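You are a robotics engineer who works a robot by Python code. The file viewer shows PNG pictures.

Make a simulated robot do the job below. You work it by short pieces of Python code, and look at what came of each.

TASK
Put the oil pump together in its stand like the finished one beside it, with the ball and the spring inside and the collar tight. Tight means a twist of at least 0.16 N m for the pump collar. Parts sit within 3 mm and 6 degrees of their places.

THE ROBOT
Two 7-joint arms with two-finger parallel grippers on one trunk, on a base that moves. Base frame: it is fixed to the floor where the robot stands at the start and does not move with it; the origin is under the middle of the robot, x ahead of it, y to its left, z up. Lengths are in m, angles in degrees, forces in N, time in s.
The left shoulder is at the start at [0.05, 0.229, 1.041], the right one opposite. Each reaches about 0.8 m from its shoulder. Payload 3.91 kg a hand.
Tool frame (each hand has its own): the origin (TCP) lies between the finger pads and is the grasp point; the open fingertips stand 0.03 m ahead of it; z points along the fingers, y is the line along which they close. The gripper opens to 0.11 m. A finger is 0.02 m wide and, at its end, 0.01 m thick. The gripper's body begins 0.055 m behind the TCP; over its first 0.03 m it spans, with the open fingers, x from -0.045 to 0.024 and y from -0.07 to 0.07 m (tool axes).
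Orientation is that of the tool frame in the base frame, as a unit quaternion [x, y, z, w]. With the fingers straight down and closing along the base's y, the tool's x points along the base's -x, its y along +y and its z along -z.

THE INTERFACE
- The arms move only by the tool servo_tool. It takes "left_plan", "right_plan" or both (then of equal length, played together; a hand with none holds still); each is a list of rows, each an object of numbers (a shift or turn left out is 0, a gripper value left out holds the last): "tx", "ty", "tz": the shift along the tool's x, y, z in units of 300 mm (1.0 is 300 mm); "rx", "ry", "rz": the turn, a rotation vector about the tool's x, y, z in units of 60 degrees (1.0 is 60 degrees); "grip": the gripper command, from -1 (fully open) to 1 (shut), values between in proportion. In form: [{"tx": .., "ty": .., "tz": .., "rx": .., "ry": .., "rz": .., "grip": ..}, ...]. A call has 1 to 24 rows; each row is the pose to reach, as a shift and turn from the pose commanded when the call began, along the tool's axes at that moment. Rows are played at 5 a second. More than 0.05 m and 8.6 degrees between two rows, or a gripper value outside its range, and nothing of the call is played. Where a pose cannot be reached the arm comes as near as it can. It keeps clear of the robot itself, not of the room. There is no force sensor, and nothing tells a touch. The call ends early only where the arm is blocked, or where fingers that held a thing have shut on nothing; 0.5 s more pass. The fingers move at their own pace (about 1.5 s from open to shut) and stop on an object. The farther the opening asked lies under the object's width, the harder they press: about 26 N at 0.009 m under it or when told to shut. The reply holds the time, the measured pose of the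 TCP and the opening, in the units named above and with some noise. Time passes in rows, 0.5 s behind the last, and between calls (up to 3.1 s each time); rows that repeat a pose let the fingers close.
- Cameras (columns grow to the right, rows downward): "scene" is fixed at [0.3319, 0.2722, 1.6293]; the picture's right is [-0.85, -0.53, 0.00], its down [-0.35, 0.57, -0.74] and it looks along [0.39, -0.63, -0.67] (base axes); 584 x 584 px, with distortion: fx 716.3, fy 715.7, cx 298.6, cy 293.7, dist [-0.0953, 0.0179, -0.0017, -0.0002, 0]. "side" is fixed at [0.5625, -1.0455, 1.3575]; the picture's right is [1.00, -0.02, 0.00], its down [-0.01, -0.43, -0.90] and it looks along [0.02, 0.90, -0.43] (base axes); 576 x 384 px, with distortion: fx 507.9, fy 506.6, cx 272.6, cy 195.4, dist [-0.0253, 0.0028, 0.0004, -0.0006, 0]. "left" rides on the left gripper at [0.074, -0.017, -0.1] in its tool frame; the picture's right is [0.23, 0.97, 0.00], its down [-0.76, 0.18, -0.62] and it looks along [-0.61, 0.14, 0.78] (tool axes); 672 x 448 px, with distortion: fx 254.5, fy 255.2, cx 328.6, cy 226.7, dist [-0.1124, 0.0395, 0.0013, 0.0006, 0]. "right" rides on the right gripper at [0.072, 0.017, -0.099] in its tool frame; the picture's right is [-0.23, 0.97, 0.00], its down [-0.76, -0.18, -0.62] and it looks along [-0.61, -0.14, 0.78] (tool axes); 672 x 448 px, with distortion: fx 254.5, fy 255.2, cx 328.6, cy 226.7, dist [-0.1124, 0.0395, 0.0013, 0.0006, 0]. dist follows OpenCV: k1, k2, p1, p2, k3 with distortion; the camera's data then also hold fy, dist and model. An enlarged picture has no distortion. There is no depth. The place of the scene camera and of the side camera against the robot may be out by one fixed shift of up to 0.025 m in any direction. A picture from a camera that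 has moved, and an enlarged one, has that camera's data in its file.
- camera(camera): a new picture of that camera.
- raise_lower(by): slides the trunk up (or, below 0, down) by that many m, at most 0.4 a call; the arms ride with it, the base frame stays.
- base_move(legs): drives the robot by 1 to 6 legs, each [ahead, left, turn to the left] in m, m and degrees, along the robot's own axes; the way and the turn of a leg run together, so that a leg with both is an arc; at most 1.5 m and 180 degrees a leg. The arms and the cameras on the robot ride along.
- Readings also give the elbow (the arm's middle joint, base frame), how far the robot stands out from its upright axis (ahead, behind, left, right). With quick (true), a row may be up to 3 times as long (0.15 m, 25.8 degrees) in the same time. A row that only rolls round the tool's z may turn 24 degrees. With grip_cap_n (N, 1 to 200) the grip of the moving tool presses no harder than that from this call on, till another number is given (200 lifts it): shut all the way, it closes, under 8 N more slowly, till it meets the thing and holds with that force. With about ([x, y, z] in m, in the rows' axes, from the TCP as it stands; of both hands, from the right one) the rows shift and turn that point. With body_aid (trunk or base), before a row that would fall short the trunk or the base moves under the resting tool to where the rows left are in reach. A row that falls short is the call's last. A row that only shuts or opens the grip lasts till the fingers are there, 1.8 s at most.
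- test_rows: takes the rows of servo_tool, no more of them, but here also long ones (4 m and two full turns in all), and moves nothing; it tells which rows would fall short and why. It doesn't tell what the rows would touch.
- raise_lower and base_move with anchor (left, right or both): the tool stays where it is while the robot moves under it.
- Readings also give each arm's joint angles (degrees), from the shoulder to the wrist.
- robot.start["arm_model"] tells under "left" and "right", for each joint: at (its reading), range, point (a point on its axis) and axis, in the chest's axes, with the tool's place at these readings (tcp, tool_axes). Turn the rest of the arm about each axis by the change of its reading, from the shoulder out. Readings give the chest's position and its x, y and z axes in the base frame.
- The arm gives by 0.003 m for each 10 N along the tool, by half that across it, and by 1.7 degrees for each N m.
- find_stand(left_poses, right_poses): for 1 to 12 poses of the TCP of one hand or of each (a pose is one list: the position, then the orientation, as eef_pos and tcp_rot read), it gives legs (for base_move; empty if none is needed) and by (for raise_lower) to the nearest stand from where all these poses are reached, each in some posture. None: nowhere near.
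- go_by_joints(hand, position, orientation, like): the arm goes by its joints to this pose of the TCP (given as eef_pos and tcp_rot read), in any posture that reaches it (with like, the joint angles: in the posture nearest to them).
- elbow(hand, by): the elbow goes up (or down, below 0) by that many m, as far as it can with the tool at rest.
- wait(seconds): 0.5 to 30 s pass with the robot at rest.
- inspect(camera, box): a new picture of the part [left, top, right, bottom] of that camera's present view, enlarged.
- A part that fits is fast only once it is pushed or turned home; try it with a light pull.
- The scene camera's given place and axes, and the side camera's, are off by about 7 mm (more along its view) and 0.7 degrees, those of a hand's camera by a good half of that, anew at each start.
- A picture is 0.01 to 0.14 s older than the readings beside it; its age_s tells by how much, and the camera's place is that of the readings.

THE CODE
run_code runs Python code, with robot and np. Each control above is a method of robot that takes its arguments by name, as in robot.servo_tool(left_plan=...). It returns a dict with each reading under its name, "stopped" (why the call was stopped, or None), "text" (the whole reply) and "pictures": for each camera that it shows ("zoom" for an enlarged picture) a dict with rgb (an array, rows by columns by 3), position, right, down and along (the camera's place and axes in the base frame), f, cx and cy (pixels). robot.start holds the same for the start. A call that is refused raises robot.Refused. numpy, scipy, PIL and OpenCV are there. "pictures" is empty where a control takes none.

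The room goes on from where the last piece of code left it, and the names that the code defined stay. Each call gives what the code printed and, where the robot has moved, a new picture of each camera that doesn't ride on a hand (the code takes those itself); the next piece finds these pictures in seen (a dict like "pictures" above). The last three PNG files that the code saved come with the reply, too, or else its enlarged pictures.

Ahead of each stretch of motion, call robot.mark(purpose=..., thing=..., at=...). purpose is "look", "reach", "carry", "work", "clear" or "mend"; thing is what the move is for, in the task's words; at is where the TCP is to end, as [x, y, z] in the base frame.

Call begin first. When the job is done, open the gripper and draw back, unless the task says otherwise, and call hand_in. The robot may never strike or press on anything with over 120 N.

Request:
begin()

```text
The code runs in /workdir/runs/start0.
time: 0.0
left_eef_pos: [0.349, 0.0537, 1.2038]
left_tcp_rot: [-0.001, 1.0, 0.0, -0.001]
left_opening: 0.1099
left_joint angles: [134.4, 17.9, -82.1, 79.6, 131.5, -115.2, 74.6]
left_elbow: [0.2619, 0.3049, 1.2541]
right_eef_pos: [0.3052, -0.2825, 1.1376]
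right_tcp_rot: [-0.001, 1.0, 0.0, 0.0]
right_opening: 0.1099
right_joint angles: [-4.0, 128.8, 40.8, 108.8, -40.6, 103.3, -138.9]
right_elbow: [0.0803, -0.4611, 1.2444]
trunk travel left (down, up): [-0.261, 0.242]
robot x, y, heading: [0.0009, -0.0005, 0.1]
stands out: [0.394, 0.295, 0.37, 0.537]
chest position: [0.0002, -0.0001, 1.0412]
chest axes: [[1.0, 0.0, 0.0], [0.0, 1.0, 0.0], [0.0, 0.0, 1.0]]
at 0 s; pictures: scene, side
```

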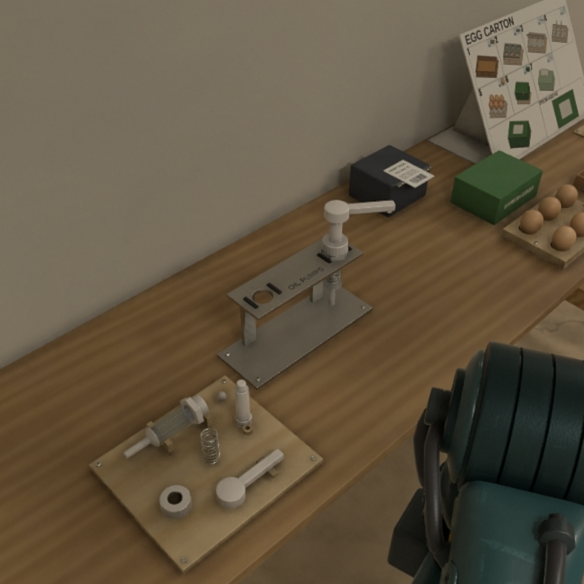

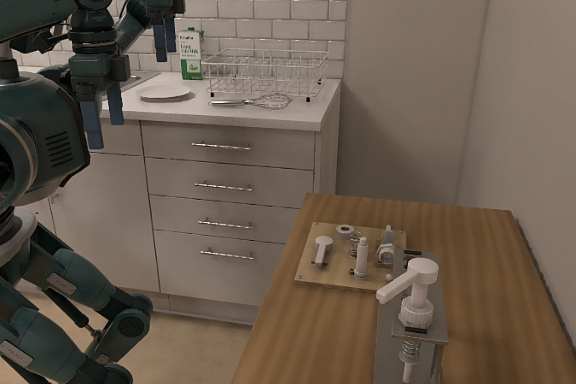

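```python
from PIL import Image
import json
print(robot.start.keys())
print(robot.start['arm_model'])
for k,v in robot.start['pictures'].items():
    print(k,{a:b for a,b in v.items() if a!='rgb'})
def save(p,name):
    Image.fromarray(np.asarray(p['rgb']).astype(np.uint8)).save(name)
z1=robot.inspect(camera='scene',box=[85,360,325,580])
print(z1['text'])
print({a:b for a,b in z1['pictures']['zoom'].items() if a!='rgb'}, z1['pictures']['zoom']['rgb'].shape)
save(z1['pictures']['zoom'],'a.png')
z2=robot.inspect(camera='scene',box=[210,185,410,395]);save(z2['pictures']['zoom'],'b.png')
z3=robot.inspect(camera='side',box=[285,205,465,384]);save(z3['pictures']['zoom'],'c.png')
```

```text
dict_keys(['stopped', 'text', 'time', 'left_eef_pos', 'left_tcp_rot', 'left_opening', 'left_joint angles', 'left_elbow', 'right_eef_pos', 'right_tcp_rot', 'right_opening', 'right_joint angles', 'right_elbow', 'trunk travel left (down, up)', 'robot x, y, heading', 'stands out', 'chest position', 'chest axes', 'pictures', 'arm_model'])
{'left': {'at': [134.4, 17.91, -82.11, 79.64, 131.48, -115.17, 74.61], 'range': [[-66.0, 170.0], [-23.0, 147.0], [-147.0, 147.0], [2.0, 144.0], [-164.0, 164.0], [-115.0, 115.0], [-172.0, 172.0]], 'point': [[0.05, 0.1646, 0.0], [0.05, 0.229, 0.0], [0.1132, 0.2576, 0.0619], [0.2632, 0.3055, 0.2126], [0.2993, 0.2312, 0.2655], [0.3487, 0.0534, 0.3524], [0.3486, 0.0533, 0.2974]], 'axis': [[0.0, -1.0, 0.0], [-0.6997, 0.0, 0.7144], [-0.6798, -0.3075, -0.6658], [0.7233, -0.1307, -0.6781], [-0.2418, 0.8718, -0.4259], [-0.9637, -0.2671, 0.0004], [0.0002, 0.0008, 1.0]], 'slides': [False, False, False, False, False, False, False], 'tcp': [0.3486, 0.0532, 0.1624], 'tool_axes': [[-1.0, -0.0018, 0.0002], [-0.0018, 1.0, -0.0008], [-0.0002, -0.0008, -1.0]]}, 'right': {'at': [-4.0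, 128.8, 40.85, 108.78, -40.62, 103.25, -138.93], 'range': [[-66.0, 170.0], [-23.0, 147.0], [-147.0, 147.0], [2.0, 144.0], [-164.0, 164.0], [-115.0, 115.0], [-172.0, 172.0]], 'point': [[0.05, -0.1646, 0.0], [0.05, -0.229, 0.0], [0.0541, -0.3015, 0.0581], [0.0794, -0.4624, 0.2029], [0.1557, -0.4132, 0.2398], [0.3055, -0.2828, 0.2867], [0.3055, -0.2828, 0.2317]], 'axis': [[0.0, -1.0, 0.0], [-0.9976, 0.0, 0.0698], [0.0437, -0.7793, 0.6251], [-0.6113, 0.474, 0.6337], [0.7341, 0.6389, 0.2302], [-0.6566, 0.7543, 0.0003], [0.0006, 0.0009, -1.0]], 'slides': [False, False, False, False, False, False, False], 'tcp': [0.3056, -0.2827, 0.0967], 'tool_axes': [[-1.0, 0.0005, -0.0006], [0.0005, 1.0, 0.0009], [0.0006, 0.0009, -1.0]]}}
scene {'position': array([0.3319, 0.2722, 1.6293]), 'right': array([-0.8497, -0.5272,  0.    ]), 'down': array([-0.3545,  0.5713, -0.7403]), 'along': array([ 0.3903, -0.629 , -0.6723]), 'f': 716.3, 'cx': 298.6, 'cy': 293.7, 'fy': 715.7, 'dist': array([-0.0953,  0.0179, -0.0017, -0.0002,  0.    ]), 'model': 'radial', 'age_s': 0.082}
right {'position': array([ 0.234 , -0.2658,  1.2373]), 'right': array([0.2272, 0.9738, 0.    ]), 'down': array([ 0.7608, -0.1775,  0.6243]), 'along': array([ 0.6079, -0.1418, -0.7812]), 'f': 254.5, 'cx': 328.6, 'cy': 226.7, 'fy': 255.2, 'dist': array([-0.1124,  0.0395,  0.0013,  0.0006,  0.    ]), 'model': 'radial', 'age_s': 0.093}
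left {'position': array([0.2756, 0.0354, 1.302 ]), 'right': array([-2.275e-01,  9.737e-01,  5.000e-04]), 'down': array([0.762 , 0.1777, 0.6226]), 'along': array([ 0.6062,  0.142 , -0.7825]), 'f': 254.5, 'cx': 328.6, 'cy': 226.7, 'fy': 255.2, 'dist': array([-0.1124,  0.0395,  0.0013,  0.0006,  0.    ]), 'model': 'radial', 'age_s': 0.097}
side {'position': array([ 0.5625, -1.0455,  1.3575]), 'right': array([ 0.9997, -0.0244,  0.    ]), 'down': array([-0.0104, -0.4263, -0.9045]), 'along': array([ 0.0221,  0.9042, -0.4265]), 'f': 507.9, 'cx': 272.6, 'cy': 195.4, 'fy': 506.6, 'dist': array([-0.0253,  0.0028,  0.0004, -0.0006,  0.    ]), 'model': 'radial', 'age_s': 0.078}
2.38 times; it has an f, cx and cy of its own
{'position': array([0.3319, 0.2722, 1.6293]), 'right': array([-0.8497, -0.5272,  0.    ]), 'down': array([-0.3545,  0.5713, -0.7403]), 'along': array([ 0.3903, -0.629 , -0.6723]), 'f': 1701.3, 'cx': 520.1, 'cy': -136.4, 'age_s': 0.082} (584, 584, 3)
at 0 s; pictures: a.png, b.png, c.png
```

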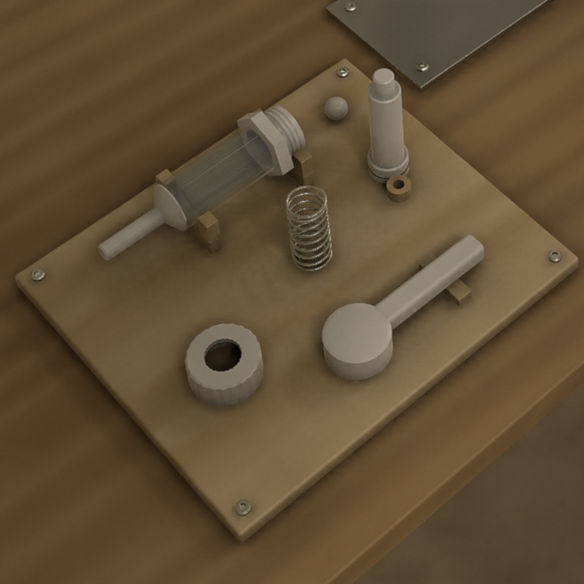

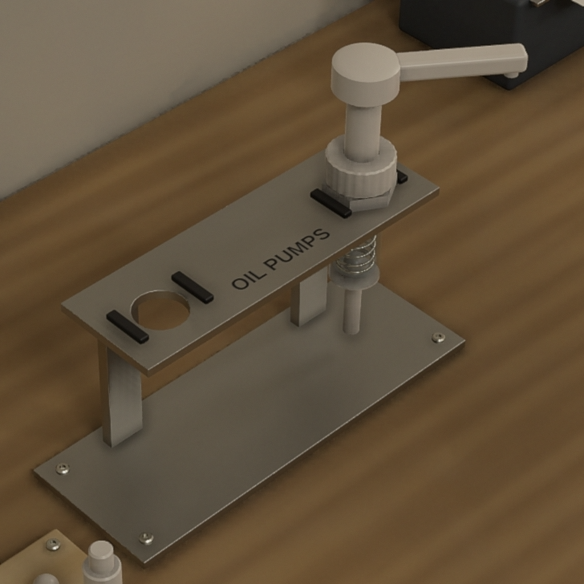

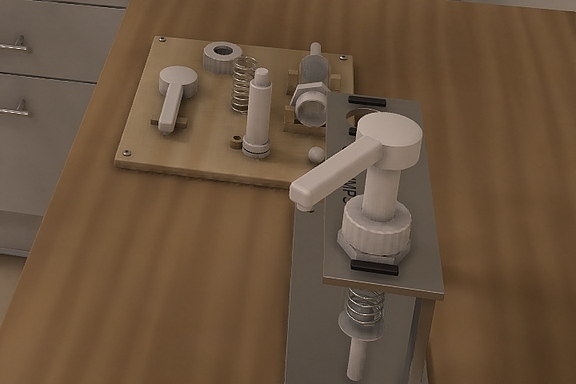

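```python
def zoom(cam,box,name=None):
    p=robot.inspect(camera=cam,box=box)['pictures']['zoom']
    if name: save(p,name)
    return p
zA=zoom('scene',[115,375,225,485],'a.png')
zB=zoom('scene',[185,370,285,470],'b.png')
zC=zoom('side',[330,215,426,285],'c.png')
```

```text
at 0 s; pictures: a.png, b.png, c.png
```

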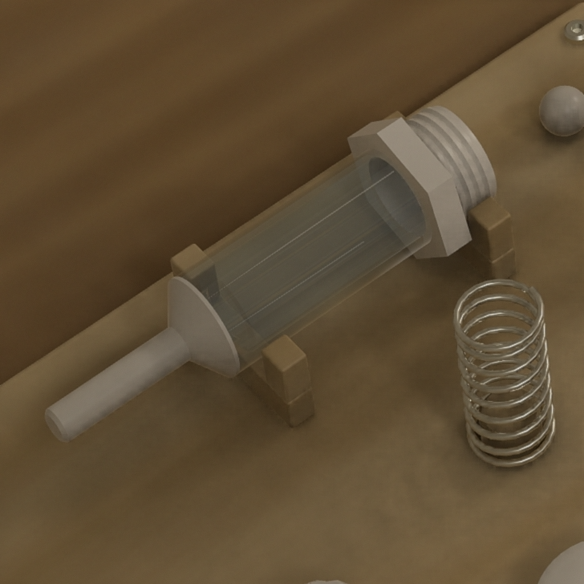

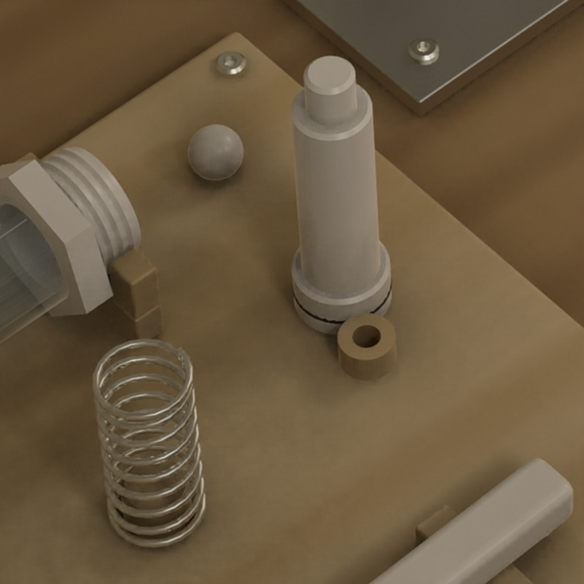

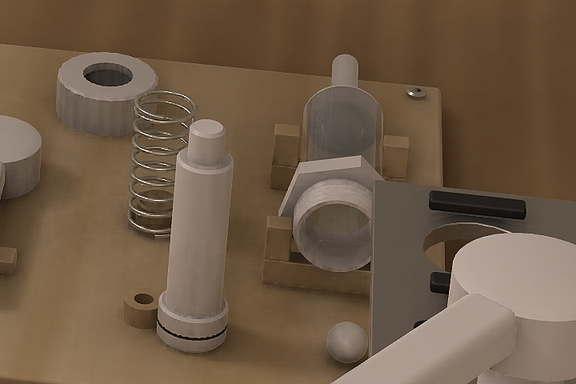

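```python
zD=zoom('scene',[295,195,410,310],'a.png')
zE=zoom('side',[350,250,485,384],'b.png')
pl=robot.camera(camera='left')['pictures']['left'];pr=robot.camera(camera='right')['pictures']['right']
Image.fromarray(np.vstack([pl['rgb'],pr['rgb']]).astype(np.uint8)).save('c.png')
```

```text
at 0 s; pictures: a.png, b.png, c.png
```

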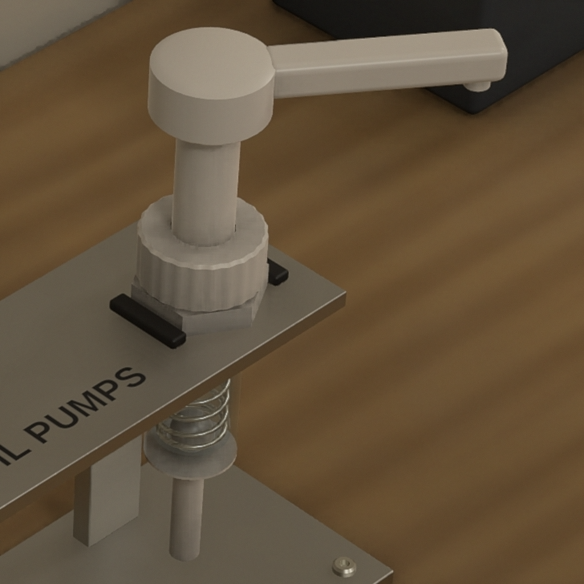

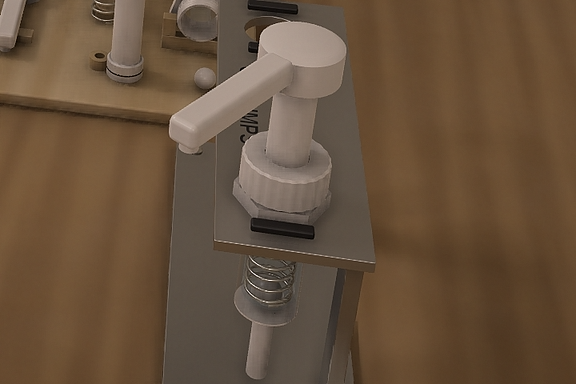

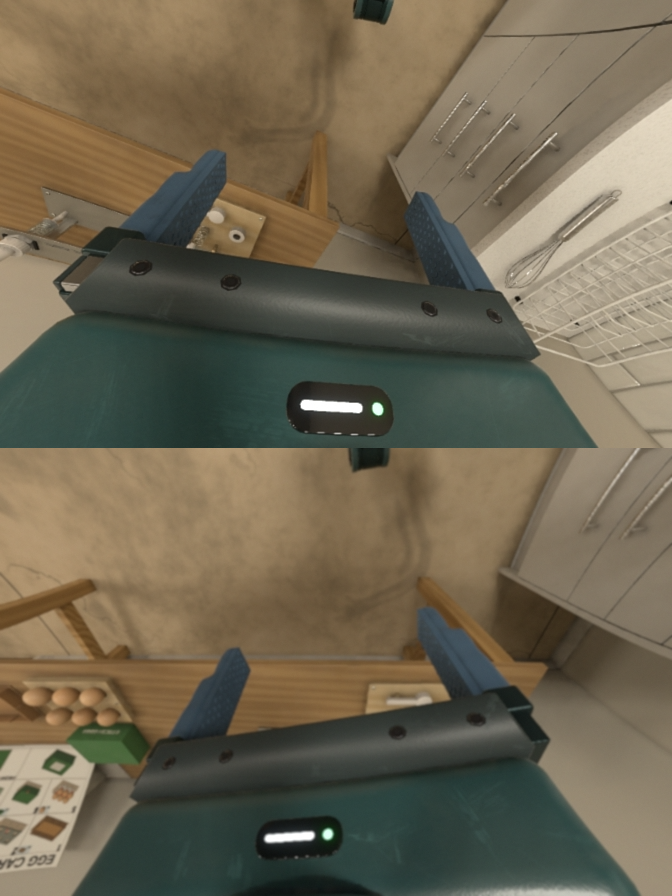

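```python
import cv2
from scipy.spatial.transform import Rotation as Rot
np.set_printoptions(precision=4,suppress=True,linewidth=150)
def ray(p,uv):
    u,v=uv
    fy=p.get('fy',p['f'])
    if 'dist' in p and p['dist'] is not None:
        K=np.array([[p['f'],0,p['cx']],[0,fy,p['cy']],[0,0,1.]])
        x,y=cv2.undistortPointsIter(np.array([[[u,v]]],float),K,np.array(p['dist'],float),None,None,(3,100,1e-9))[0,0]
    else:
        x=(u-p['cx'])/p['f'];y=(v-p['cy'])/fy
    d=np.array(p['right'])*x+np.array(p['down'])*y+np.array(p['along'])
    return np.array(p['position'],float),d/np.linalg.norm(d)
def proj(p,X):
    X=np.atleast_2d(np.array(X,float))-np.array(p['position'])
    c=np.stack([X@np.array(p['right']),X@np.array(p['down']),X@np.array(p['along'])],1)
    x=c[:,0]/c[:,2];y=c[:,1]/c[:,2]
    if 'dist' in p and p['dist'] is not None:
        k1,k2,p1,p2,k3=p['dist'];r2=x*x+y*y;s=1+k1*r2+k2*r2**2+k3*r2**3
        x,y=x*s+2*p1*x*y+p2*(r2+2*x*x),y*s+p1*(r2+2*y*y)+2*p2*x*y
    return np.stack([p['f']*x+p['cx'],p.get('fy',p['f'])*y+p['cy']],1)
def tri(*obs):
    A=np.zeros((3,3));b=np.zeros(3);rs=[]
    for p,uv in obs:
        o,d=ray(p,uv);M=np.eye(3)-np.outer(d,d);A+=M;b+=M@o;rs.append((o,M))
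    X=np.linalg.solve(A,b)
    return X,[round(float(np.linalg.norm(M@(X-o)))*1000,1) for o,M in rs]
def onz(p,uv,z):
    o,d=ray(p,uv);return o+d*(z-o[2])/d[2]
Z1=z1['pictures']['zoom'];Z2=z2['pictures']['zoom'];Z3=z3['pictures']['zoom']
for n,a,b in [('screw ++',(Z1,(38,274)),(Z3,(343,57))),('screw -+',(Z1,(243,507)),(Z3,(161,39))),('screw --',(Z1,(555,256)),(Z3,(126,152))),
 ('ball',(zB,(216,152)),(zC,(346,342))),('piston top',(zB,(330,74)),(zC,(207,128))),('ring',(zB,(367,336)),(zC,(144,299))),
 ('spring top',(zB,(144,378)),(zC,(165,105))),('collar top',(Z1,(223,354)),(zC,(107,73))),('tube end',(zA,(58,423)),(zC,(345,63))),
 ('head done',(zD,(211,61)),(zE,(304,44))),('stand corner --',(zD,(346,292)),(zE,(215,242))),('hole',(Z2,(160,310)),(zC,(475,246))),
 ('head top',(Z1,(357,332)),(Z3,(178,75))),('tube end done',(zD,(185,552)),(zE,(255,374)))]:
    print(n,*tri(a,b))
```

```text
screw ++ [ 0.8706 -0.0626  0.7979] [4.7, 4.7]
screw -+ [ 0.6831 -0.0142  0.796 ] [5.4, 5.4]
screw -- [ 0.6272 -0.2299  0.7969] [7.5, 7.5]
ball [ 0.7964 -0.2488  0.8036] [6.5, 6.5]
piston top [ 0.7448 -0.2337  0.8811] [6.6, 6.6]
ring [ 0.7301 -0.2208  0.8039] [7.0, 7.0]
spring top [ 0.7462 -0.1579  0.8472] [6.3, 6.3]
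collar top [ 0.7405 -0.0714  0.8132] [5.8, 5.8]
tube end [ 0.8339 -0.0834  0.823 ] [5.3, 5.3]
head done [ 0.7585 -0.5138  1.0031] [7.7, 7.7]
stand corner -- [ 0.7211 -0.5379  0.9137] [8.5, 8.5]
hole [ 0.7961 -0.3645  0.916 ] [6.9, 6.9]
head top [ 0.6876 -0.1209  0.8127] [6.4, 6.4]
tube end done [ 0.7594 -0.5099  0.8045] [8.2, 8.2]
at 0 s; pictures: none, as the robot has not moved
```

```python
S0=robot.start['pictures']
for uv in [(305,193),(232,383),(512,211),(575,360)]: print('side table',uv,onz(S0['side'],uv,0.785))
for uv in [(232,583),(584,286),(0,370),(450,127)]: print('scene table',uv,onz(S0['scene'],uv,0.785))
zF=zoom('side',[40,0,220,160],'a.png')
zG=zoom('left',[170,190,280,270],'b.png')
zH=zoom('right',[355,215,467,290],'c.png')
```

```text
side table (305, 193) [0.679  0.1812 0.785 ]
side table (232, 383) [ 0.5161 -0.484   0.785 ]
side table (512, 211) [1.1874 0.0624 0.785 ]
side table (575, 360) [ 1.054  -0.4527  0.785 ]
scene table (232, 583) [ 0.6124 -0.0249  0.785 ]
scene table (584, 286) [ 0.3958 -0.8059  0.785 ]
scene table (0, 370) [ 1.1307 -0.1125  0.785 ]
scene table (450, 127) [ 0.8271 -1.2108  0.785 ]
at 0 s; pictures: a.png, b.png, c.png
```

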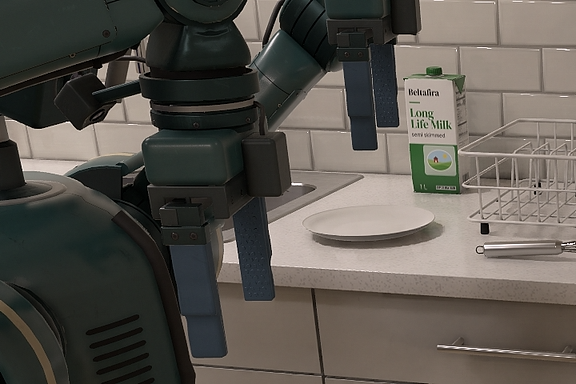

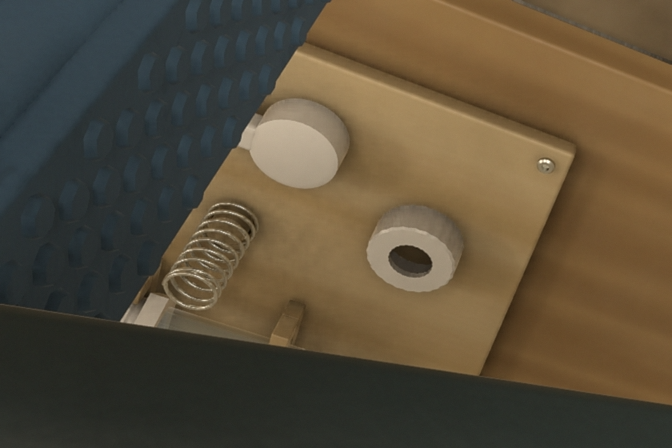

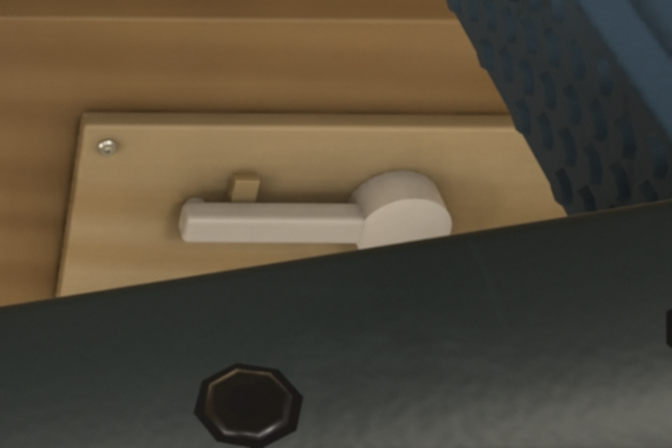

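```python
from PIL import ImageDraw
def crop(p,uv,r=24,s=5):
    im=Image.fromarray(np.asarray(p['rgb']).astype(np.uint8))
    u,v=int(round(uv[0])),int(round(uv[1]))
    c=im.crop((u-r,v-r,u+r,v+r)).resize((2*r*s,2*r*s),Image.BICUBIC)
    d=ImageDraw.Draw(c)
    x=(uv[0]-(u-r)+.5)*s;y=(uv[1]-(v-r)+.5)*s
    for a,b in [((x-14,y),(x-4,y)),((x+4,y),(x+14,y)),((x,y-14),(x,y-4)),((x,y+4),(x,y+14))]: d.line([a,b],fill=(255,0,0))
    return c
def sheet(items,name,cols=5,r=20,s=5):
    W=2*r*s;rows=(len(items)+cols-1)//cols
    im=Image.new('RGB',(cols*W,rows*W))
    for i,(n,p,uv) in enumerate(items):
        c=crop(p,uv,r,s);ImageDraw.Draw(c).text((2,2),f"{n} {uv[0]:.1f},{uv[1]:.1f}",fill=(255,255,0))
        im.paste(c,((i%cols)*W,(i//cols)*W))
    im.save(name)
zI=zoom('scene',[218,255,315,352],'a.png')
zJ=zoom('side',[372,240,468,304],'b.png')
zK=zoom('side',[372,290,468,354],'c.png')
```

```text
at 0 s; pictures: a.png, b.png, c.png
```

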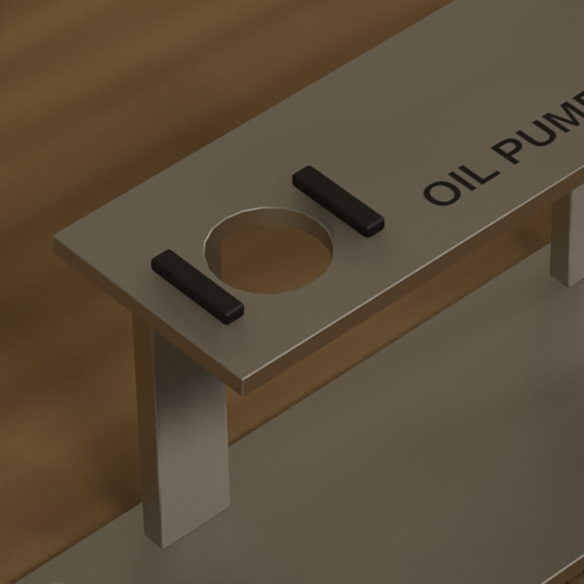

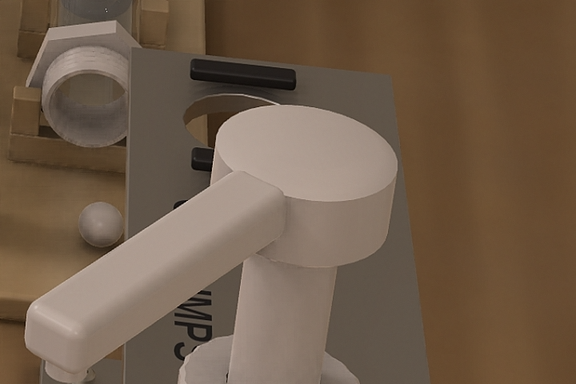

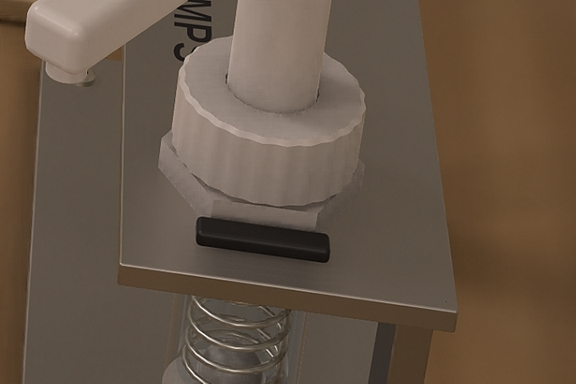

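```python
zL=zoom('side',[60,92,156,156],'a.png')
zM=zoom('side',[120,4,216,68],'b.png')
zN=zoom('scene',[150,435,290,535],'c.png')
for h in ['left','right']:
    P=np.array(robot.start[h+'_eef_pos']);R=Rot.from_quat(robot.start[h+'_tcp_rot']).as_matrix()
    for sy in [-1,1]:
        for yy in [0.055,0.065]:
            print(h,sy,yy,proj(zL if h=='right' else zM,[P+R@np.array([sx*0.01,sy*yy,0.03]) for sx in (1,-1)]).round(1).tolist())
```

```text
left -1 0.055 [[174.9, 324.3], [234.1, 324.2]]
left -1 0.065 [[169.1, 329.7], [228.9, 329.5]]
left 1 0.055 [[232.4, 271.0], [286.3, 270.9]]
left 1 0.065 [[237.1, 266.7], [290.6, 266.5]]
right -1 0.055 [[111.0, 321.8], [193.2, 321.1]]
right -1 0.065 [[97.8, 335.8], [181.0, 335.0]]
right 1 0.055 [[237.7, 188.6], [310.1, 188.0]]
right 1 0.065 [[247.8, 178.0], [319.4, 177.5]]
at 0 s; pictures: a.png, b.png, c.png
```

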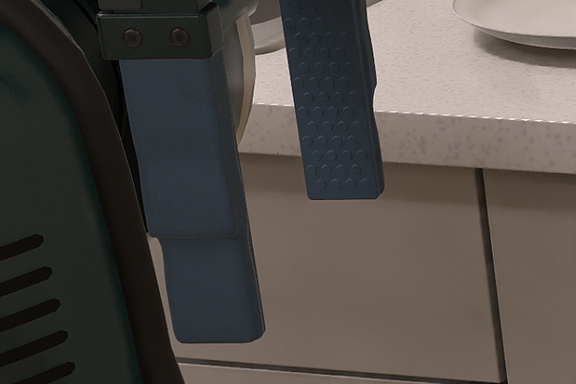

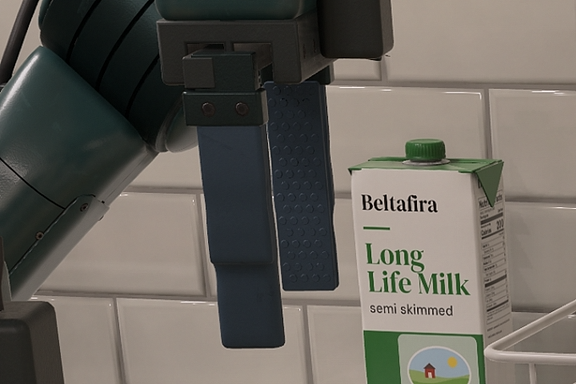

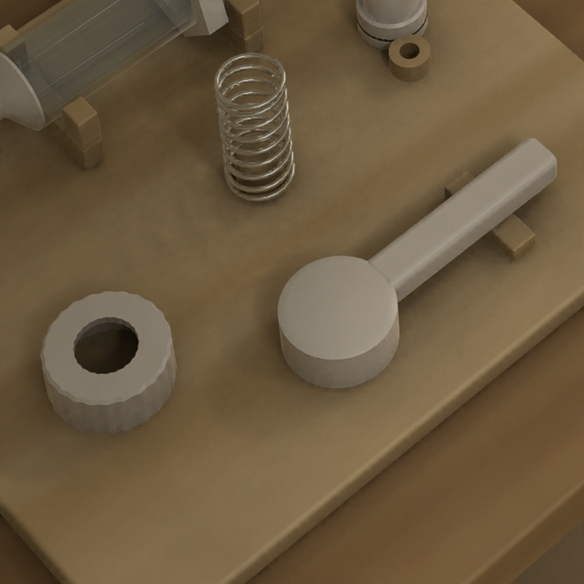

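```python
def cat(ps,name,cols=2):
    ims=[np.asarray(p['rgb'] if isinstance(p,dict) else p).astype(np.uint8) for p in ps]
    H=max(i.shape[0] for i in ims);W=max(i.shape[1] for i in ims);rows=(len(ims)+cols-1)//cols
    o=np.zeros((rows*H,cols*W,3),np.uint8)
    for k,i in enumerate(ims): o[(k//cols)*H:(k//cols)*H+i.shape[0],(k%cols)*W:(k%cols)*W+i.shape[1]]=i
    Image.fromarray(o).save(name)
fr1=zoom('right',[160,190,310,290]);fr2=zoom('right',[380,150,530,250])
fl1=zoom('left',[120,140,270,240]);fl2=zoom('left',[370,185,520,285])
def pose(r,h): return np.array(r[h+'_eef_pos'],float),Rot.from_quat(r[h+'_tcp_rot']).as_matrix()
def drawlines(p,lines,col=(255,0,0),im=None):
    im=np.ascontiguousarray(np.asarray(p['rgb']).astype(np.uint8)).copy() if im is None else im
    for L in lines:
        L=np.atleast_2d(np.array(L,float))
        if ((L-p['position'])@p['along']).min()<0.01: continue
        uv=proj(p,L)
        if len(uv)==1: cv2.circle(im,tuple((uv[0]*16).astype(int).tolist()),40,col,1,cv2.LINE_AA,4)
        else: cv2.polylines(im,[(uv*16).astype(np.int32)],False,col,1,cv2.LINE_AA,4)
    return im
def fingerlines(P,R,op):
    out=[]
    for s in (-1,1):
        out.append([P+R@np.array(v) for v in [(-.01,s*op/2,-.03),(-.01,s*op/2,.03),(.01,s*op/2,.03),(.01,s*op/2,-.03)]])
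        out.append([P+R@np.array(v) for v in [(.01,s*op/2,.03),(.01,s*(op/2+.01),.03),(-.01,s*(op/2+.01),.03),(-.01,s*op/2,.03)]])
    return out
cat([drawlines(p,fingerlines(*pose(robot.start,h),.11)) for p,h in [(fr1,'right'),(fr2,'right'),(fl1,'left'),(fl2,'left')]],'a.png')
for i in range(6):
    r=robot.camera(camera='right');print({k:v for k,v in r.items() if k not in('pictures',)},r['pictures']['right']['position'],r['pictures']['right']['along'])
print(fr1['position'],fr2['position'],zH['position'],fr1['along'],fr2['along'])
```

```text
{'stopped': None, 'text': 'taken', 'taken': ''} [ 0.234  -0.2658  1.2373] [ 0.6079 -0.1418 -0.7812]
{'stopped': None, 'text': 'taken', 'taken': ''} [ 0.234  -0.2658  1.2373] [ 0.6079 -0.1418 -0.7812]
{'stopped': None, 'text': 'taken', 'taken': ''} [ 0.234  -0.2658  1.2373] [ 0.6079 -0.1418 -0.7812]
{'stopped': None, 'text': 'taken', 'taken': ''} [ 0.234  -0.2658  1.2373] [ 0.6079 -0.1418 -0.7812]
{'stopped': None, 'text': 'taken', 'taken': ''} [ 0.234  -0.2658  1.2373] [ 0.6079 -0.1418 -0.7812]
{'stopped': None, 'text': 'taken', 'taken': ''} [ 0.234  -0.2658  1.2373] [ 0.6079 -0.1418 -0.7812]
[ 0.234  -0.2658  1.2373] [ 0.234  -0.2658  1.2373] [ 0.234  -0.2658  1.2373] [ 0.6079 -0.1418 -0.7812] [ 0.6079 -0.1418 -0.7812]
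at 0 s; pictures: a.png
```

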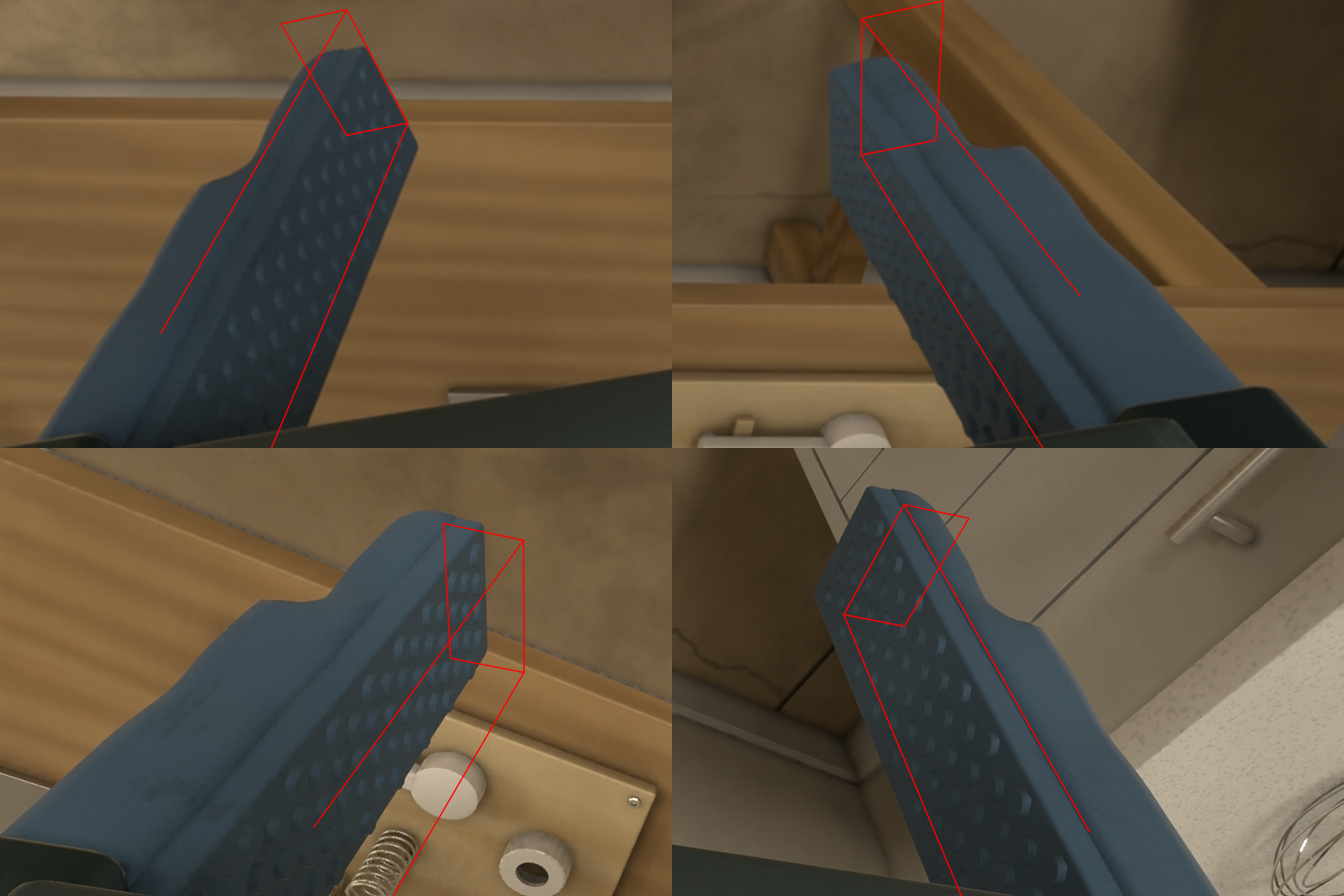

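```python
SZ={'scene':(584,584),'side':(576,384),'left':(672,448),'right':(672,448)}
def zat(cam,uv,k=6):
    W,H=SZ[cam];w=W/k/2;h=H/k/2
    u=min(max(uv[0],w),W-w);v=min(max(uv[1],h),H-h)
    p=zoom(cam,[int(round(u-w)),int(round(v-h)),int(round(u+w)),int(round(v+h))]);p['cam']=cam
    return p
sc1=zat('scene',(120,480));sc2=zat('scene',(190,535));sc3=zat('scene',(290,460));sc4=zat('scene',(345,275))
sd1=zat('side',(330,252));sd2=zat('side',(335,275))
for p in [Z1,Z2,zA,zB,zD,zI,zN]: p['cam']='scene'
for p in [Z3,zC,zE,zF,zJ,zK,zL,zM]: p['cam']='side'
for p in [zG,fl1,fl2]: p['cam']='left';p['view']='L0';p['tool']=pose(robot.start,'left')
for p in [zH,fr1,fr2]: p['cam']='right';p['view']='R0';p['tool']=pose(robot.start,'right')
def xfer(p,uv,q):
    o,d=ray(p,uv);return tuple(proj(q,o+d)[0])
items=[('T++',sc1,xfer(Z1,(38,274),sc1)),('T-+',sc2,xfer(Z1,(243,507),sc2)),('T--',sc3,xfer(Z1,(555,256),sc3)),('T+-',zB,(231,61)),('B-+',zB,(423,48)),
('T++',zC,(416,90)),('T-+',sd1,xfer(Z3,(161,38),sd1)),('T--',sd2,xfer(Z3,(126,152),sd2)),('T-+',zG,(546,166)),('T--',zH,(107,148)),
('S++',zI,(53,236)),('S-+',zI,(243,379)),('S--',zD,(346,292)),('S++',zJ,(391,76)),('S-+',zJ,(132,47)),('S--',zK,(119,263)),('S+-',zK,(457,313)),('B--',zD,(344,564))]
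sheet(items,'a.png')
```

```text
at 0 s; pictures: a.png
```

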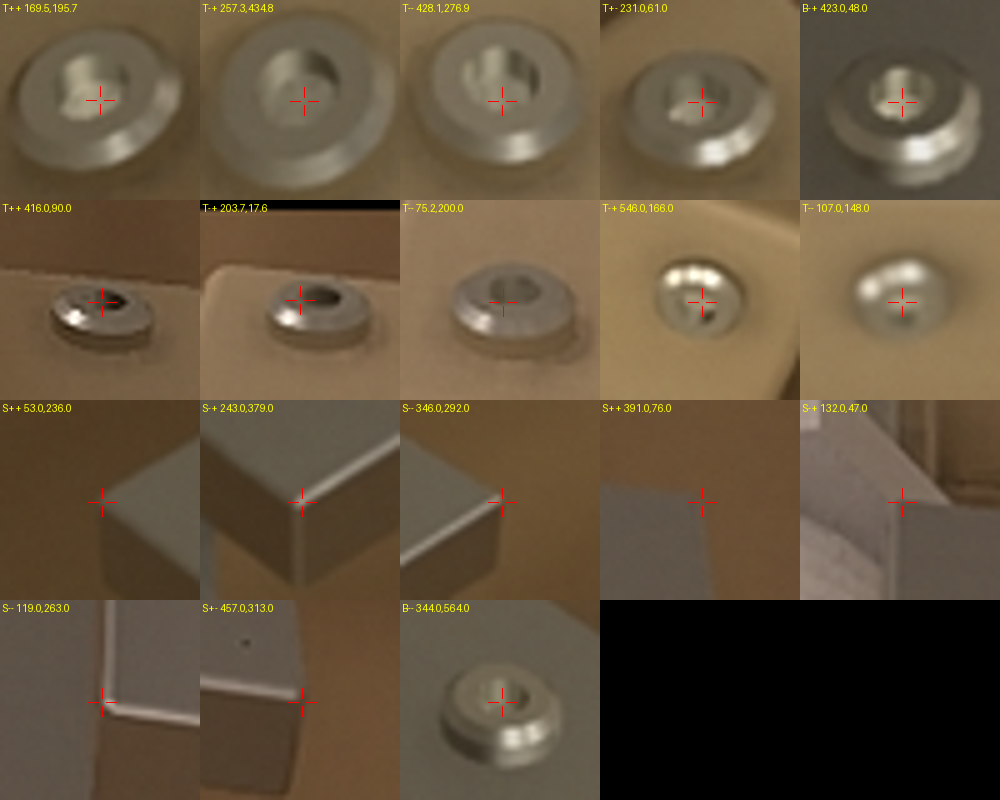

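```python
from scipy.optimize import least_squares
OBS=[('T++',sc1,(168.7,193.1),1),('T-+',sc2,(256.5,432),1),('T--',sc3,(427.9,272.7),1),('T+-',zB,(230,60.2),1),
('T++',zC,(416.2,89.6),1),('T-+',sd1,(207.5,17),1),('T--',sd2,(77.6,197.8),1),('T-+',zG,(545.6,166.8),1),('T--',zH,(107,149.4),1),
('S++',zI,(53,236),1),('S-+',zI,(242.6,379),1),('S--',zD,(346,291.5),1),('S++',zJ,(390.5,74),1),('S-+',zJ,(131,47),1),('S--',zK,(119.8,264.6),1),('S+-',zK,(457,312),1),
('ball',zB,(215.5,152),1),('ball',zC,(346.5,342),1),('ptop',zB,(330,74),1.5),('ptop',zC,(207,128),1.5),('ring',zB,(367,336),1),('ring',zC,(144,299),1),
('collar',zN,(106,345.5),1.5),('collar',zC,(107.5,73.5),1.5),('collar',zG,(410,261),1.5),('head',zN,(337,308),2),('head',zG,(295,153),2),('headD',zD,(211,61),2),('headD',zJ,(306,152),2)]
# points fixed on a tool: (picture, uv, view, tool pose, function of (pad half width), sigma)
TOB=[]
def addtool(p,uv,view,tool,sx,y,z=.03,s=3): TOB.append((p,uv,view,tool,sx,y,z,s))
R0=pose(robot.start,'right');L0=pose(robot.start,'left')
for p,uv,sx,y in [(fr1,(364,45),1,-.055),(fr1,(419,146),-1,-.055),(fr2,(158,68),1,.055),(fr2,(160,190),-1,.055),(zL,(217,345),0,-.064),(zL,(342,199),0,.055)]: addtool(p,uv,'R0',R0,sx,y)
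for p,uv,sx,y in [(fl1,(483,73),1,-.055),(fl1,(488,207),-1,-.055),(fl2,(198,37),1,.055),(fl2,(143,148),-1,.055),(zM,(249,349),0,-.064),(zM,(309,290),0,.055)]: addtool(p,uv,'L0',L0,sx,y)
CAL={}
def corr(p,cal=None):
    cal=CAL if cal is None else cal
    q=dict(p);Rc=np.stack([p['right'],p['down'],p['along']],1);c=cal[p['cam']]
    U,_,Vt=np.linalg.svd(Rc);Rc=U@Vt
    pos=np.array(p['position'])+Rc@c[:3];Rn=Rc@Rot.from_rotvec(c[3:]).as_matrix()
    if p['cam'] in('scene','side'): pos=pos+cal['shift']
    elif p.get('view') in cal:
        v=cal[p['view']];Q=Rot.from_rotvec(v[3:]).as_matrix();P=p['tool'][0]
        pos=P+v[:3]+Q@(pos-P);Rn=Q@Rn
    q['position']=pos;q['right'],q['down'],q['along']=Rn.T
    return q
def BA(verbose=True):
    global CAL,LM
    names=sorted(set(o[0] for o in OBS));views=sorted(set([o[1]['view'] for o in OBS if 'view' in o[1]]+[t[2] for t in TOB]))
    blocks=[('scene',[.005,.005,.009]+[.008]*3),('side',[.005,.005,.009]+[.008]*3),('left',[.003,.003,.005]+[.005]*3),('right',[.003,.003,.005]+[.005]*3),('shift',[.013]*3),('pad',[.001,.0007,.0005])]+[(v,[.0004]*3+[.0015]*3) for v in views]
    sig=np.concatenate([b[1] for b in blocks]);n0=len(sig)
    X0=[]
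    for n in names:
        ob=[(o[1],o[2]) for o in OBS if o[0]==n]
        X0.append(tri(*ob)[0] if len(ob)>1 else onz(*ob[0],.915 if n[0]=='S' else .797))
    def unpack(x):
        cal={};i=0;y=x[:n0]*sig
        for k,s in blocks: cal[k]=y[i:i+len(s)];i+=len(s)
        return cal,dict(zip(names,x[n0:].reshape(-1,3)/1000))
    def res(x):
        cal,L=unpack(x);r=[];cc={}
        def C(p):
            if id(p) not in cc: cc[id(p)]=corr(p,cal)
            return cc[id(p)]
        for n,p,uv,s in OBS: r+=list((proj(C(p),L[n])[0]-uv)/s)
        for p,uv,view,(P,R),sx,y,z,s in TOB:
            v=cal[view];X=P+v[:3]+Rot.from_rotvec(v[3:]).as_matrix()@R@np.array([sx*(.0095+cal['pad'][0]),y+np.sign(y)*cal['pad'][2],z+cal['pad'][1]])
            r+=list((proj(C(p),X)[0]-uv)/s)
        for g in 'TSB':
            zs=[L[n][2] for n in names if n[0]==g and len(n)==3 and n[1] in '+-']
            if zs: r+=list((np.array(zs)-np.mean(zs))/.0001)
        return np.array(r+list(x[:n0]))
    s=least_squares(res,np.concatenate([np.zeros(n0),np.ravel(X0)*1000]))
    CAL,LM=unpack(s.x);cov=np.linalg.pinv(s.jac.T@s.jac);sd=np.sqrt(np.diag(cov))
    if verbose:
        print('cost',s.cost,len(s.fun)-len(s.x))
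        for k,_ in blocks: print(k,(CAL[k][:3]*1000).round(1),np.degrees(CAL[k][3:]).round(2))
        for i,n in enumerate(names): print(n,LM[n],sd[n0+3*i:n0+3*i+3].round(1))
        for i,o in enumerate(OBS):
            if np.abs(s.fun[2*i:2*i+2]).max()>1.5: print('big',o[0],o[1]['cam'],o[1].get('view'),s.fun[2*i:2*i+2]*o[3])
        print('tool res',(s.fun[2*len(OBS):2*len(OBS)+2*len(TOB)]).round(1))
BA()
for a,b in [('T++','T-+'),('T+-','T--'),('T++','T+-'),('T-+','T--'),('S++','S-+'),('S+-','S--'),('S++','S+-'),('S-+','S--')]:
    d=LM[a]-LM[b];print(a,b,np.linalg.norm(d),np.degrees(np.arctan2(d[1],d[0])))
```

```text
cost 12.16560407504477 48
scene [-2.2  0.1 10.6] [ 0.57 -0.02 -0.86]
side [-3.4 -1.9 -7.2] [ 0.08 -0.43  0.12]
left [4.5 2.2 0.7] [-0.1   0.08  0.14]
right [ 0.8 -3.2 -8.7] [ 0.2   0.02 -0.07]
shift [ -2.4 -13.1   2.6] []
pad [0.3 0.1 0. ] []
L0 [-0. -0. -0.] [-0.   -0.   -0.01]
R0 [0. 0. 0.] [ 0.01  0.01 -0.  ]
S++ [ 0.8384 -0.3558  0.9245] [3.  1.7 1.6]
S+- [ 0.7857 -0.57    0.9245] [3.1 2.2 1.6]
S-+ [ 0.7706 -0.3394  0.9245] [2.6 1.6 1.6]
S-- [ 0.7177 -0.5533  0.9245] [2.7 2.1 1.6]
T++ [ 0.8599 -0.0811  0.8104] [2.9 1.8 1.9]
T+- [ 0.8071 -0.296   0.8104] [2.9 1.7 1.9]
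T-+ [ 0.6742 -0.0355  0.8104] [2.  1.7 1.9]
T-- [ 0.6213 -0.2503  0.8104] [1.9 1.5 1.9]
ball [ 0.7889 -0.2661  0.8149] [2.7 1.6 2. ]
collar [ 0.7312 -0.0906  0.825 ] [2.3 1.7 2. ]
head [ 0.679  -0.1395  0.8254] [2.7 2.2 3.6]
headD [ 0.7552 -0.5266  1.0119] [2.8 2.1 1.5]
ptop [ 0.7376 -0.2503  0.8919] [2.4 1.6 1.7]
ring [ 0.7225 -0.2391  0.8158] [2.4 1.5 1.9]
tool res [-0.1 -0.3  0.   0.5  0.1 -0.2  0.  -0.   0.2 -0.5 -0.5  0.7  0.2  0.2 -0.1 -0.6  0.3  0.4 -0.2 -0.1  0.8 -0.2 -0.7  0. ]
T++ T-+ 0.19119177245885366 -13.792314921015212
T+- T-- 0.19137804590646287 -13.81375186365645
T++ T+- 0.22130273783088966 76.19221702669833
T-+ T-- 0.22123126378687666 76.1439732112001
S++ S-+ 0.06978576588457965 -13.549640297587963
S+- S-- 0.07003008651923831 -13.792473783033316
S++ S+- 0.22058926742993082 76.16673806068376
S-+ S-- 0.2202938113850583 76.10297600935236
at 0 s; pictures: none, as the robot has not moved
```

```python
YAW=-13.83
RT=Rot.from_euler('z',YAW,degrees=True).as_matrix()
toT=lambda X: np.array(X)@RT
toB=lambda X: np.array(X)@RT.T
def T(*obs):
    X,e=tri(*[(corr(p),uv) for p,uv in obs]);return toT(X).round(4),e
def Tz(p,uv,z): return toT(onz(corr(p),uv,z)).round(4)
for n in LM: print(n,toT(LM[n]))
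print('tube end',T((zA,(57,423)),(zC,(345,64))))
print('hex top corners barrel side: +x',T((zA,(348,138)),(zC,(360,156))),' -x',T((zA,(380,140)),(zC,(302,162))))
print('hex top corners thread side: +x',T((zA,(371,123)),(zC,(362,170))),' -x',T((zA,(404,119)),(zC,(299,175))))
b1=zat('scene',(190,412));b2=zat('side',(385,250));b3=zat('scene',(150,440))
def big(p,box,s=3,im=None):
    im=Image.fromarray(np.asarray(p['rgb'] if im is None else im).astype(np.uint8)).crop(box)
    im=im.resize((im.width*s,im.height*s),Image.BICUBIC);d=ImageDraw.Draw(im)
    for u in range((box[0]//20+1)*20,box[2],20): x=(u-box[0]+.5)*s;d.line([(x,0),(x,6)],fill=(255,255,0));d.text((x+2,4),str(u),fill=(255,255,0))
    for v in range((box[1]//20+1)*20,box[3],20): y=(v-box[1]+.5)*s;d.line([(0,y),(6,y)],fill=(255,255,0));d.text((8,y-5),str(v),fill=(255,255,0))
    return im
big(zA,(320,80,540,300),4).save('a.png');big(zC,(240,100,440,300),4).save('b.png')
```

```text
S++ [ 0.8992 -0.145   0.9245]
S+- [ 0.8991 -0.3656  0.9245]
S-+ [ 0.8294 -0.1454  0.9245]
S-- [ 0.8291 -0.3657  0.9245]
T++ [0.8544 0.1268 0.8104]
T+- [ 0.8545 -0.0945  0.8104]
T-+ [0.6632 0.1267 0.8104]
T-- [ 0.6631 -0.0945  0.8104]
ball [ 0.8296 -0.0698  0.8149]
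collar [0.7316 0.0868 0.825 ]
head [0.6926 0.0269 0.8254]
headD [ 0.8592 -0.3308  1.0119]
ptop [ 0.7761 -0.0667  0.8919]
ring [ 0.7588 -0.0595  0.8158]
tube end (array([0.8243, 0.0984, 0.834 ]), [0.2, 0.2])
hex top corners barrel side: +x (array([ 0.832 , -0.0034,  0.8529]), [2.7, 2.7])  -x (array([ 0.8168, -0.0087,  0.8548]), [8.9, 8.9])
hex top corners thread side: +x (array([ 0.8329, -0.0115,  0.8518]), [2.7, 2.7])  -x (array([ 0.8169, -0.0177,  0.8552]), [9.9, 9.9])
at 0 s; pictures: a.png, b.png
```

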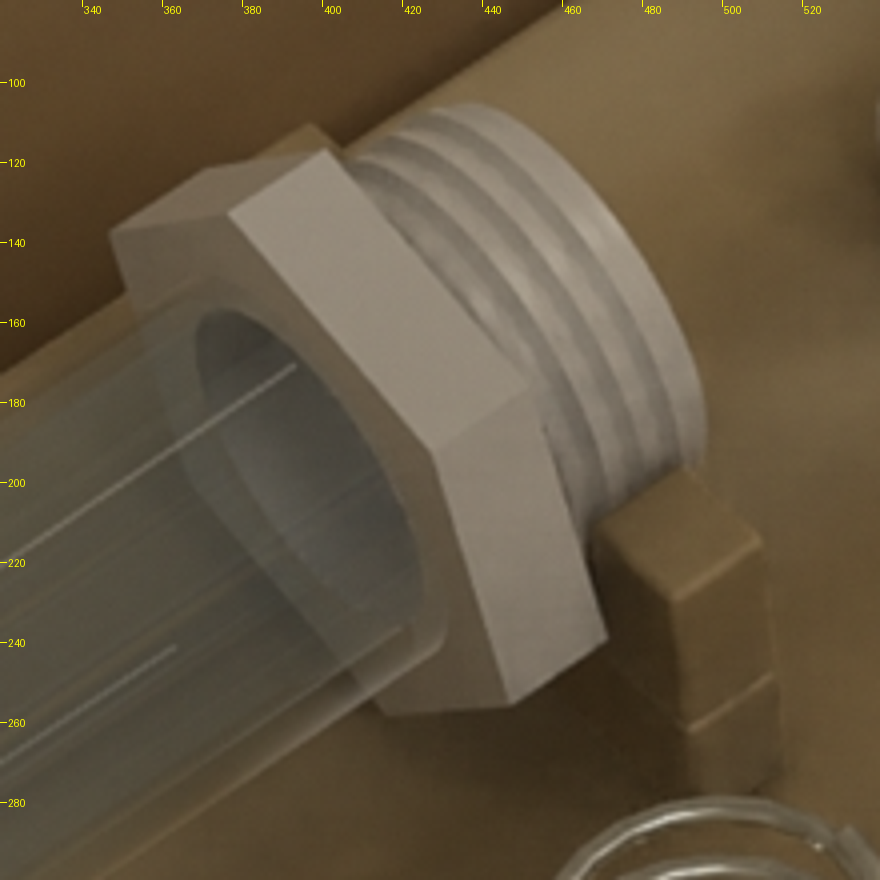

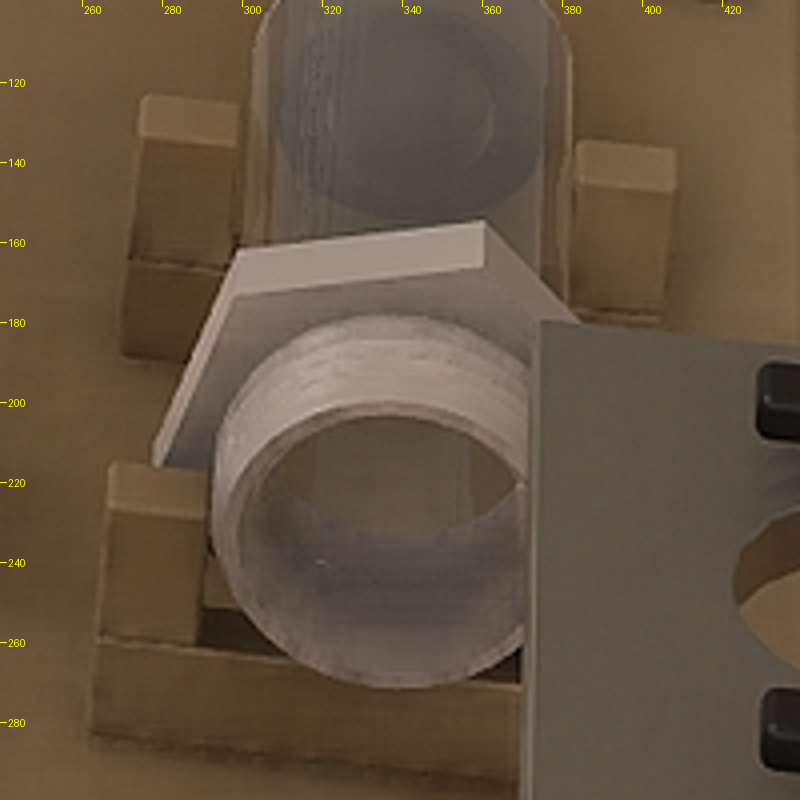

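```python
print('hexA barrel side',T((zA,(376.3,132.7)),(zC,(360.5,154.5))),' thread side',T((zA,(401,116.3)),(zC,(360.3,165.8))))
print('hexB barrel side',T((zA,(428,192)),(zC,(299,162))),' thread side',T((zA,(452,175)),(zC,(297.7,173.5))))
print('post near thread, top corners',T((zA,(510,215)),(zC,(266,226))),T((zA,(488,229.5)),(zC,(267,215))),T((zA,(491,196)),(zC,(291,228))))
print('post near cone',T((zA,(306,354)),(zC,(274,133.5))),T((zA,(283,371)),(zC,(275,123))))
def Ty(p,uv,y):
    o,d=ray(corr(p),uv);o=toT(o);d=toT(d);return (o+d*(y-o[1])/d[1]).round(4)
def Tx(p,uv,x):
    o,d=ray(corr(p),uv);o=toT(o);d=toT(d);return (o+d*(x-o[0])/d[0]).round(4)
def circ(c,r,ax='z',n=48,ph=0):
    a=np.linspace(0,2*np.pi,n+1)+np.radians(ph);c=np.array(c,float)
    if isinstance(ax,str): e1,e2={'z':((1,0,0),(0,1,0)),'y':((1,0,0),(0,0,1))}[ax]
    else: e1,e2=ax
    return toB(c+r*(np.outer(np.cos(a),e1)+np.outer(np.sin(a),e2)))
def fitcirc(obs,c0,r0,ax='z',fix={}):
    cs=[(corr(p),np.array(u,float)) for p,u in obs]
    def res(x):
        r=[]
        for p,U in cs:
            q=proj(p,circ(x[:3]/1000,x[3]/1000,ax,360))
            for u in U:
                i=np.argmin(np.linalg.norm((q[:-1]+q[1:])/2-u,axis=1));t=q[i+1]-q[i];t/=np.linalg.norm(t);w=u-q[i];r.append(t[0]*w[1]-t[1]*w[0])
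        return np.array(r+[(x[k]-v*1000)*100 for k,v in fix.items()])
    s=least_squares(res,np.r_[c0,r0]*1000);return (s.x/1000).round(4),np.abs(s.fun).max().round(1)
print('mouth outer',fitcirc([(zC,[(296,235),(340,271.5),(337,200),(308,260),(307,210),(368,261)]),(zA,[(440,105),(470,128),(490,164),(496,190)])],(.824,-.035,.834),.016,'y'))
print('hole',fitcirc([(zI,[(204,252),(268,207),(333,250),(270,293),(222,219),(318,278),(222,281),(315,221)]),(zC,[(422.5,245),(475,223),(438,228),(438,265)])],(.86,-.18,.9245),.016,'z',{2:.9245}))
for uv in [(151,262),(170,249),(227,315),(244,303),(292,176),(309,165),(367,229),(385,218)]: print('bar',Tz(zI,uv,.9285))
print('bar corner',T((zI,(227,315)),(zJ,(191,59))),T((zI,(170,249)),(zJ,(296,78))))
```

```text
hexA barrel side (array([ 0.8298, -0.009 ,  0.855 ]), [0.2, 0.2])  thread side (array([ 0.8298, -0.0172,  0.8551]), [0.1, 0.1])
hexB barrel side (array([ 0.8085, -0.0092,  0.8493]), [0.1, 0.1])  thread side (array([ 0.8085, -0.0173,  0.8493]), [0.3, 0.3])
post near thread, top corners (array([ 0.799 , -0.0278,  0.8323]), [0.2, 0.2]) (array([ 0.799 , -0.0204,  0.8324]), [0.2, 0.2]) (array([ 0.8076, -0.0279,  0.8326]), [0.0, 0.0])
post near cone (array([0.7991, 0.0393, 0.8327]), [0.3, 0.3]) (array([0.799 , 0.0468, 0.8329]), [0.1, 0.1])
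mouth outer (array([ 0.8242, -0.0313,  0.8337,  0.0148]), np.float64(1.0))
hole (array([ 0.8594, -0.1801,  0.9245,  0.0158]), np.float64(1.4))
bar [ 0.872  -0.1536  0.9285]
bar [ 0.8725 -0.1601  0.9285]
bar [ 0.8453 -0.1546  0.9285]
bar [ 0.8457 -0.1604  0.9285]
bar [ 0.8724 -0.1996  0.9285]
bar [ 0.8727 -0.2055  0.9285]
bar [ 0.8453 -0.1998  0.9285]
bar [ 0.8453 -0.2058  0.9285]
bar corner (array([ 0.8453, -0.1547,  0.9283]), [0.1, 0.1]) (array([ 0.8727, -0.1599,  0.9287]), [0.4, 0.4])
at 0 s; pictures: none, as the robot has not moved
```

```python
cat([np.array(big(zD,(110,10,330,240),3)),np.array(big(zD,(110,170,330,400),3))],'a.png')
cat([np.array(big(zB,(260,40,440,360),3)),np.array(big(zB,(70,300,250,570),3))],'b.png')
cat([np.array(big(zC,(40,40,260,360),3)),np.array(big(zN,(20,270,200,450),3))],'c.png')
```

```text
at 0 s; pictures: a.png, b.png, c.png
```

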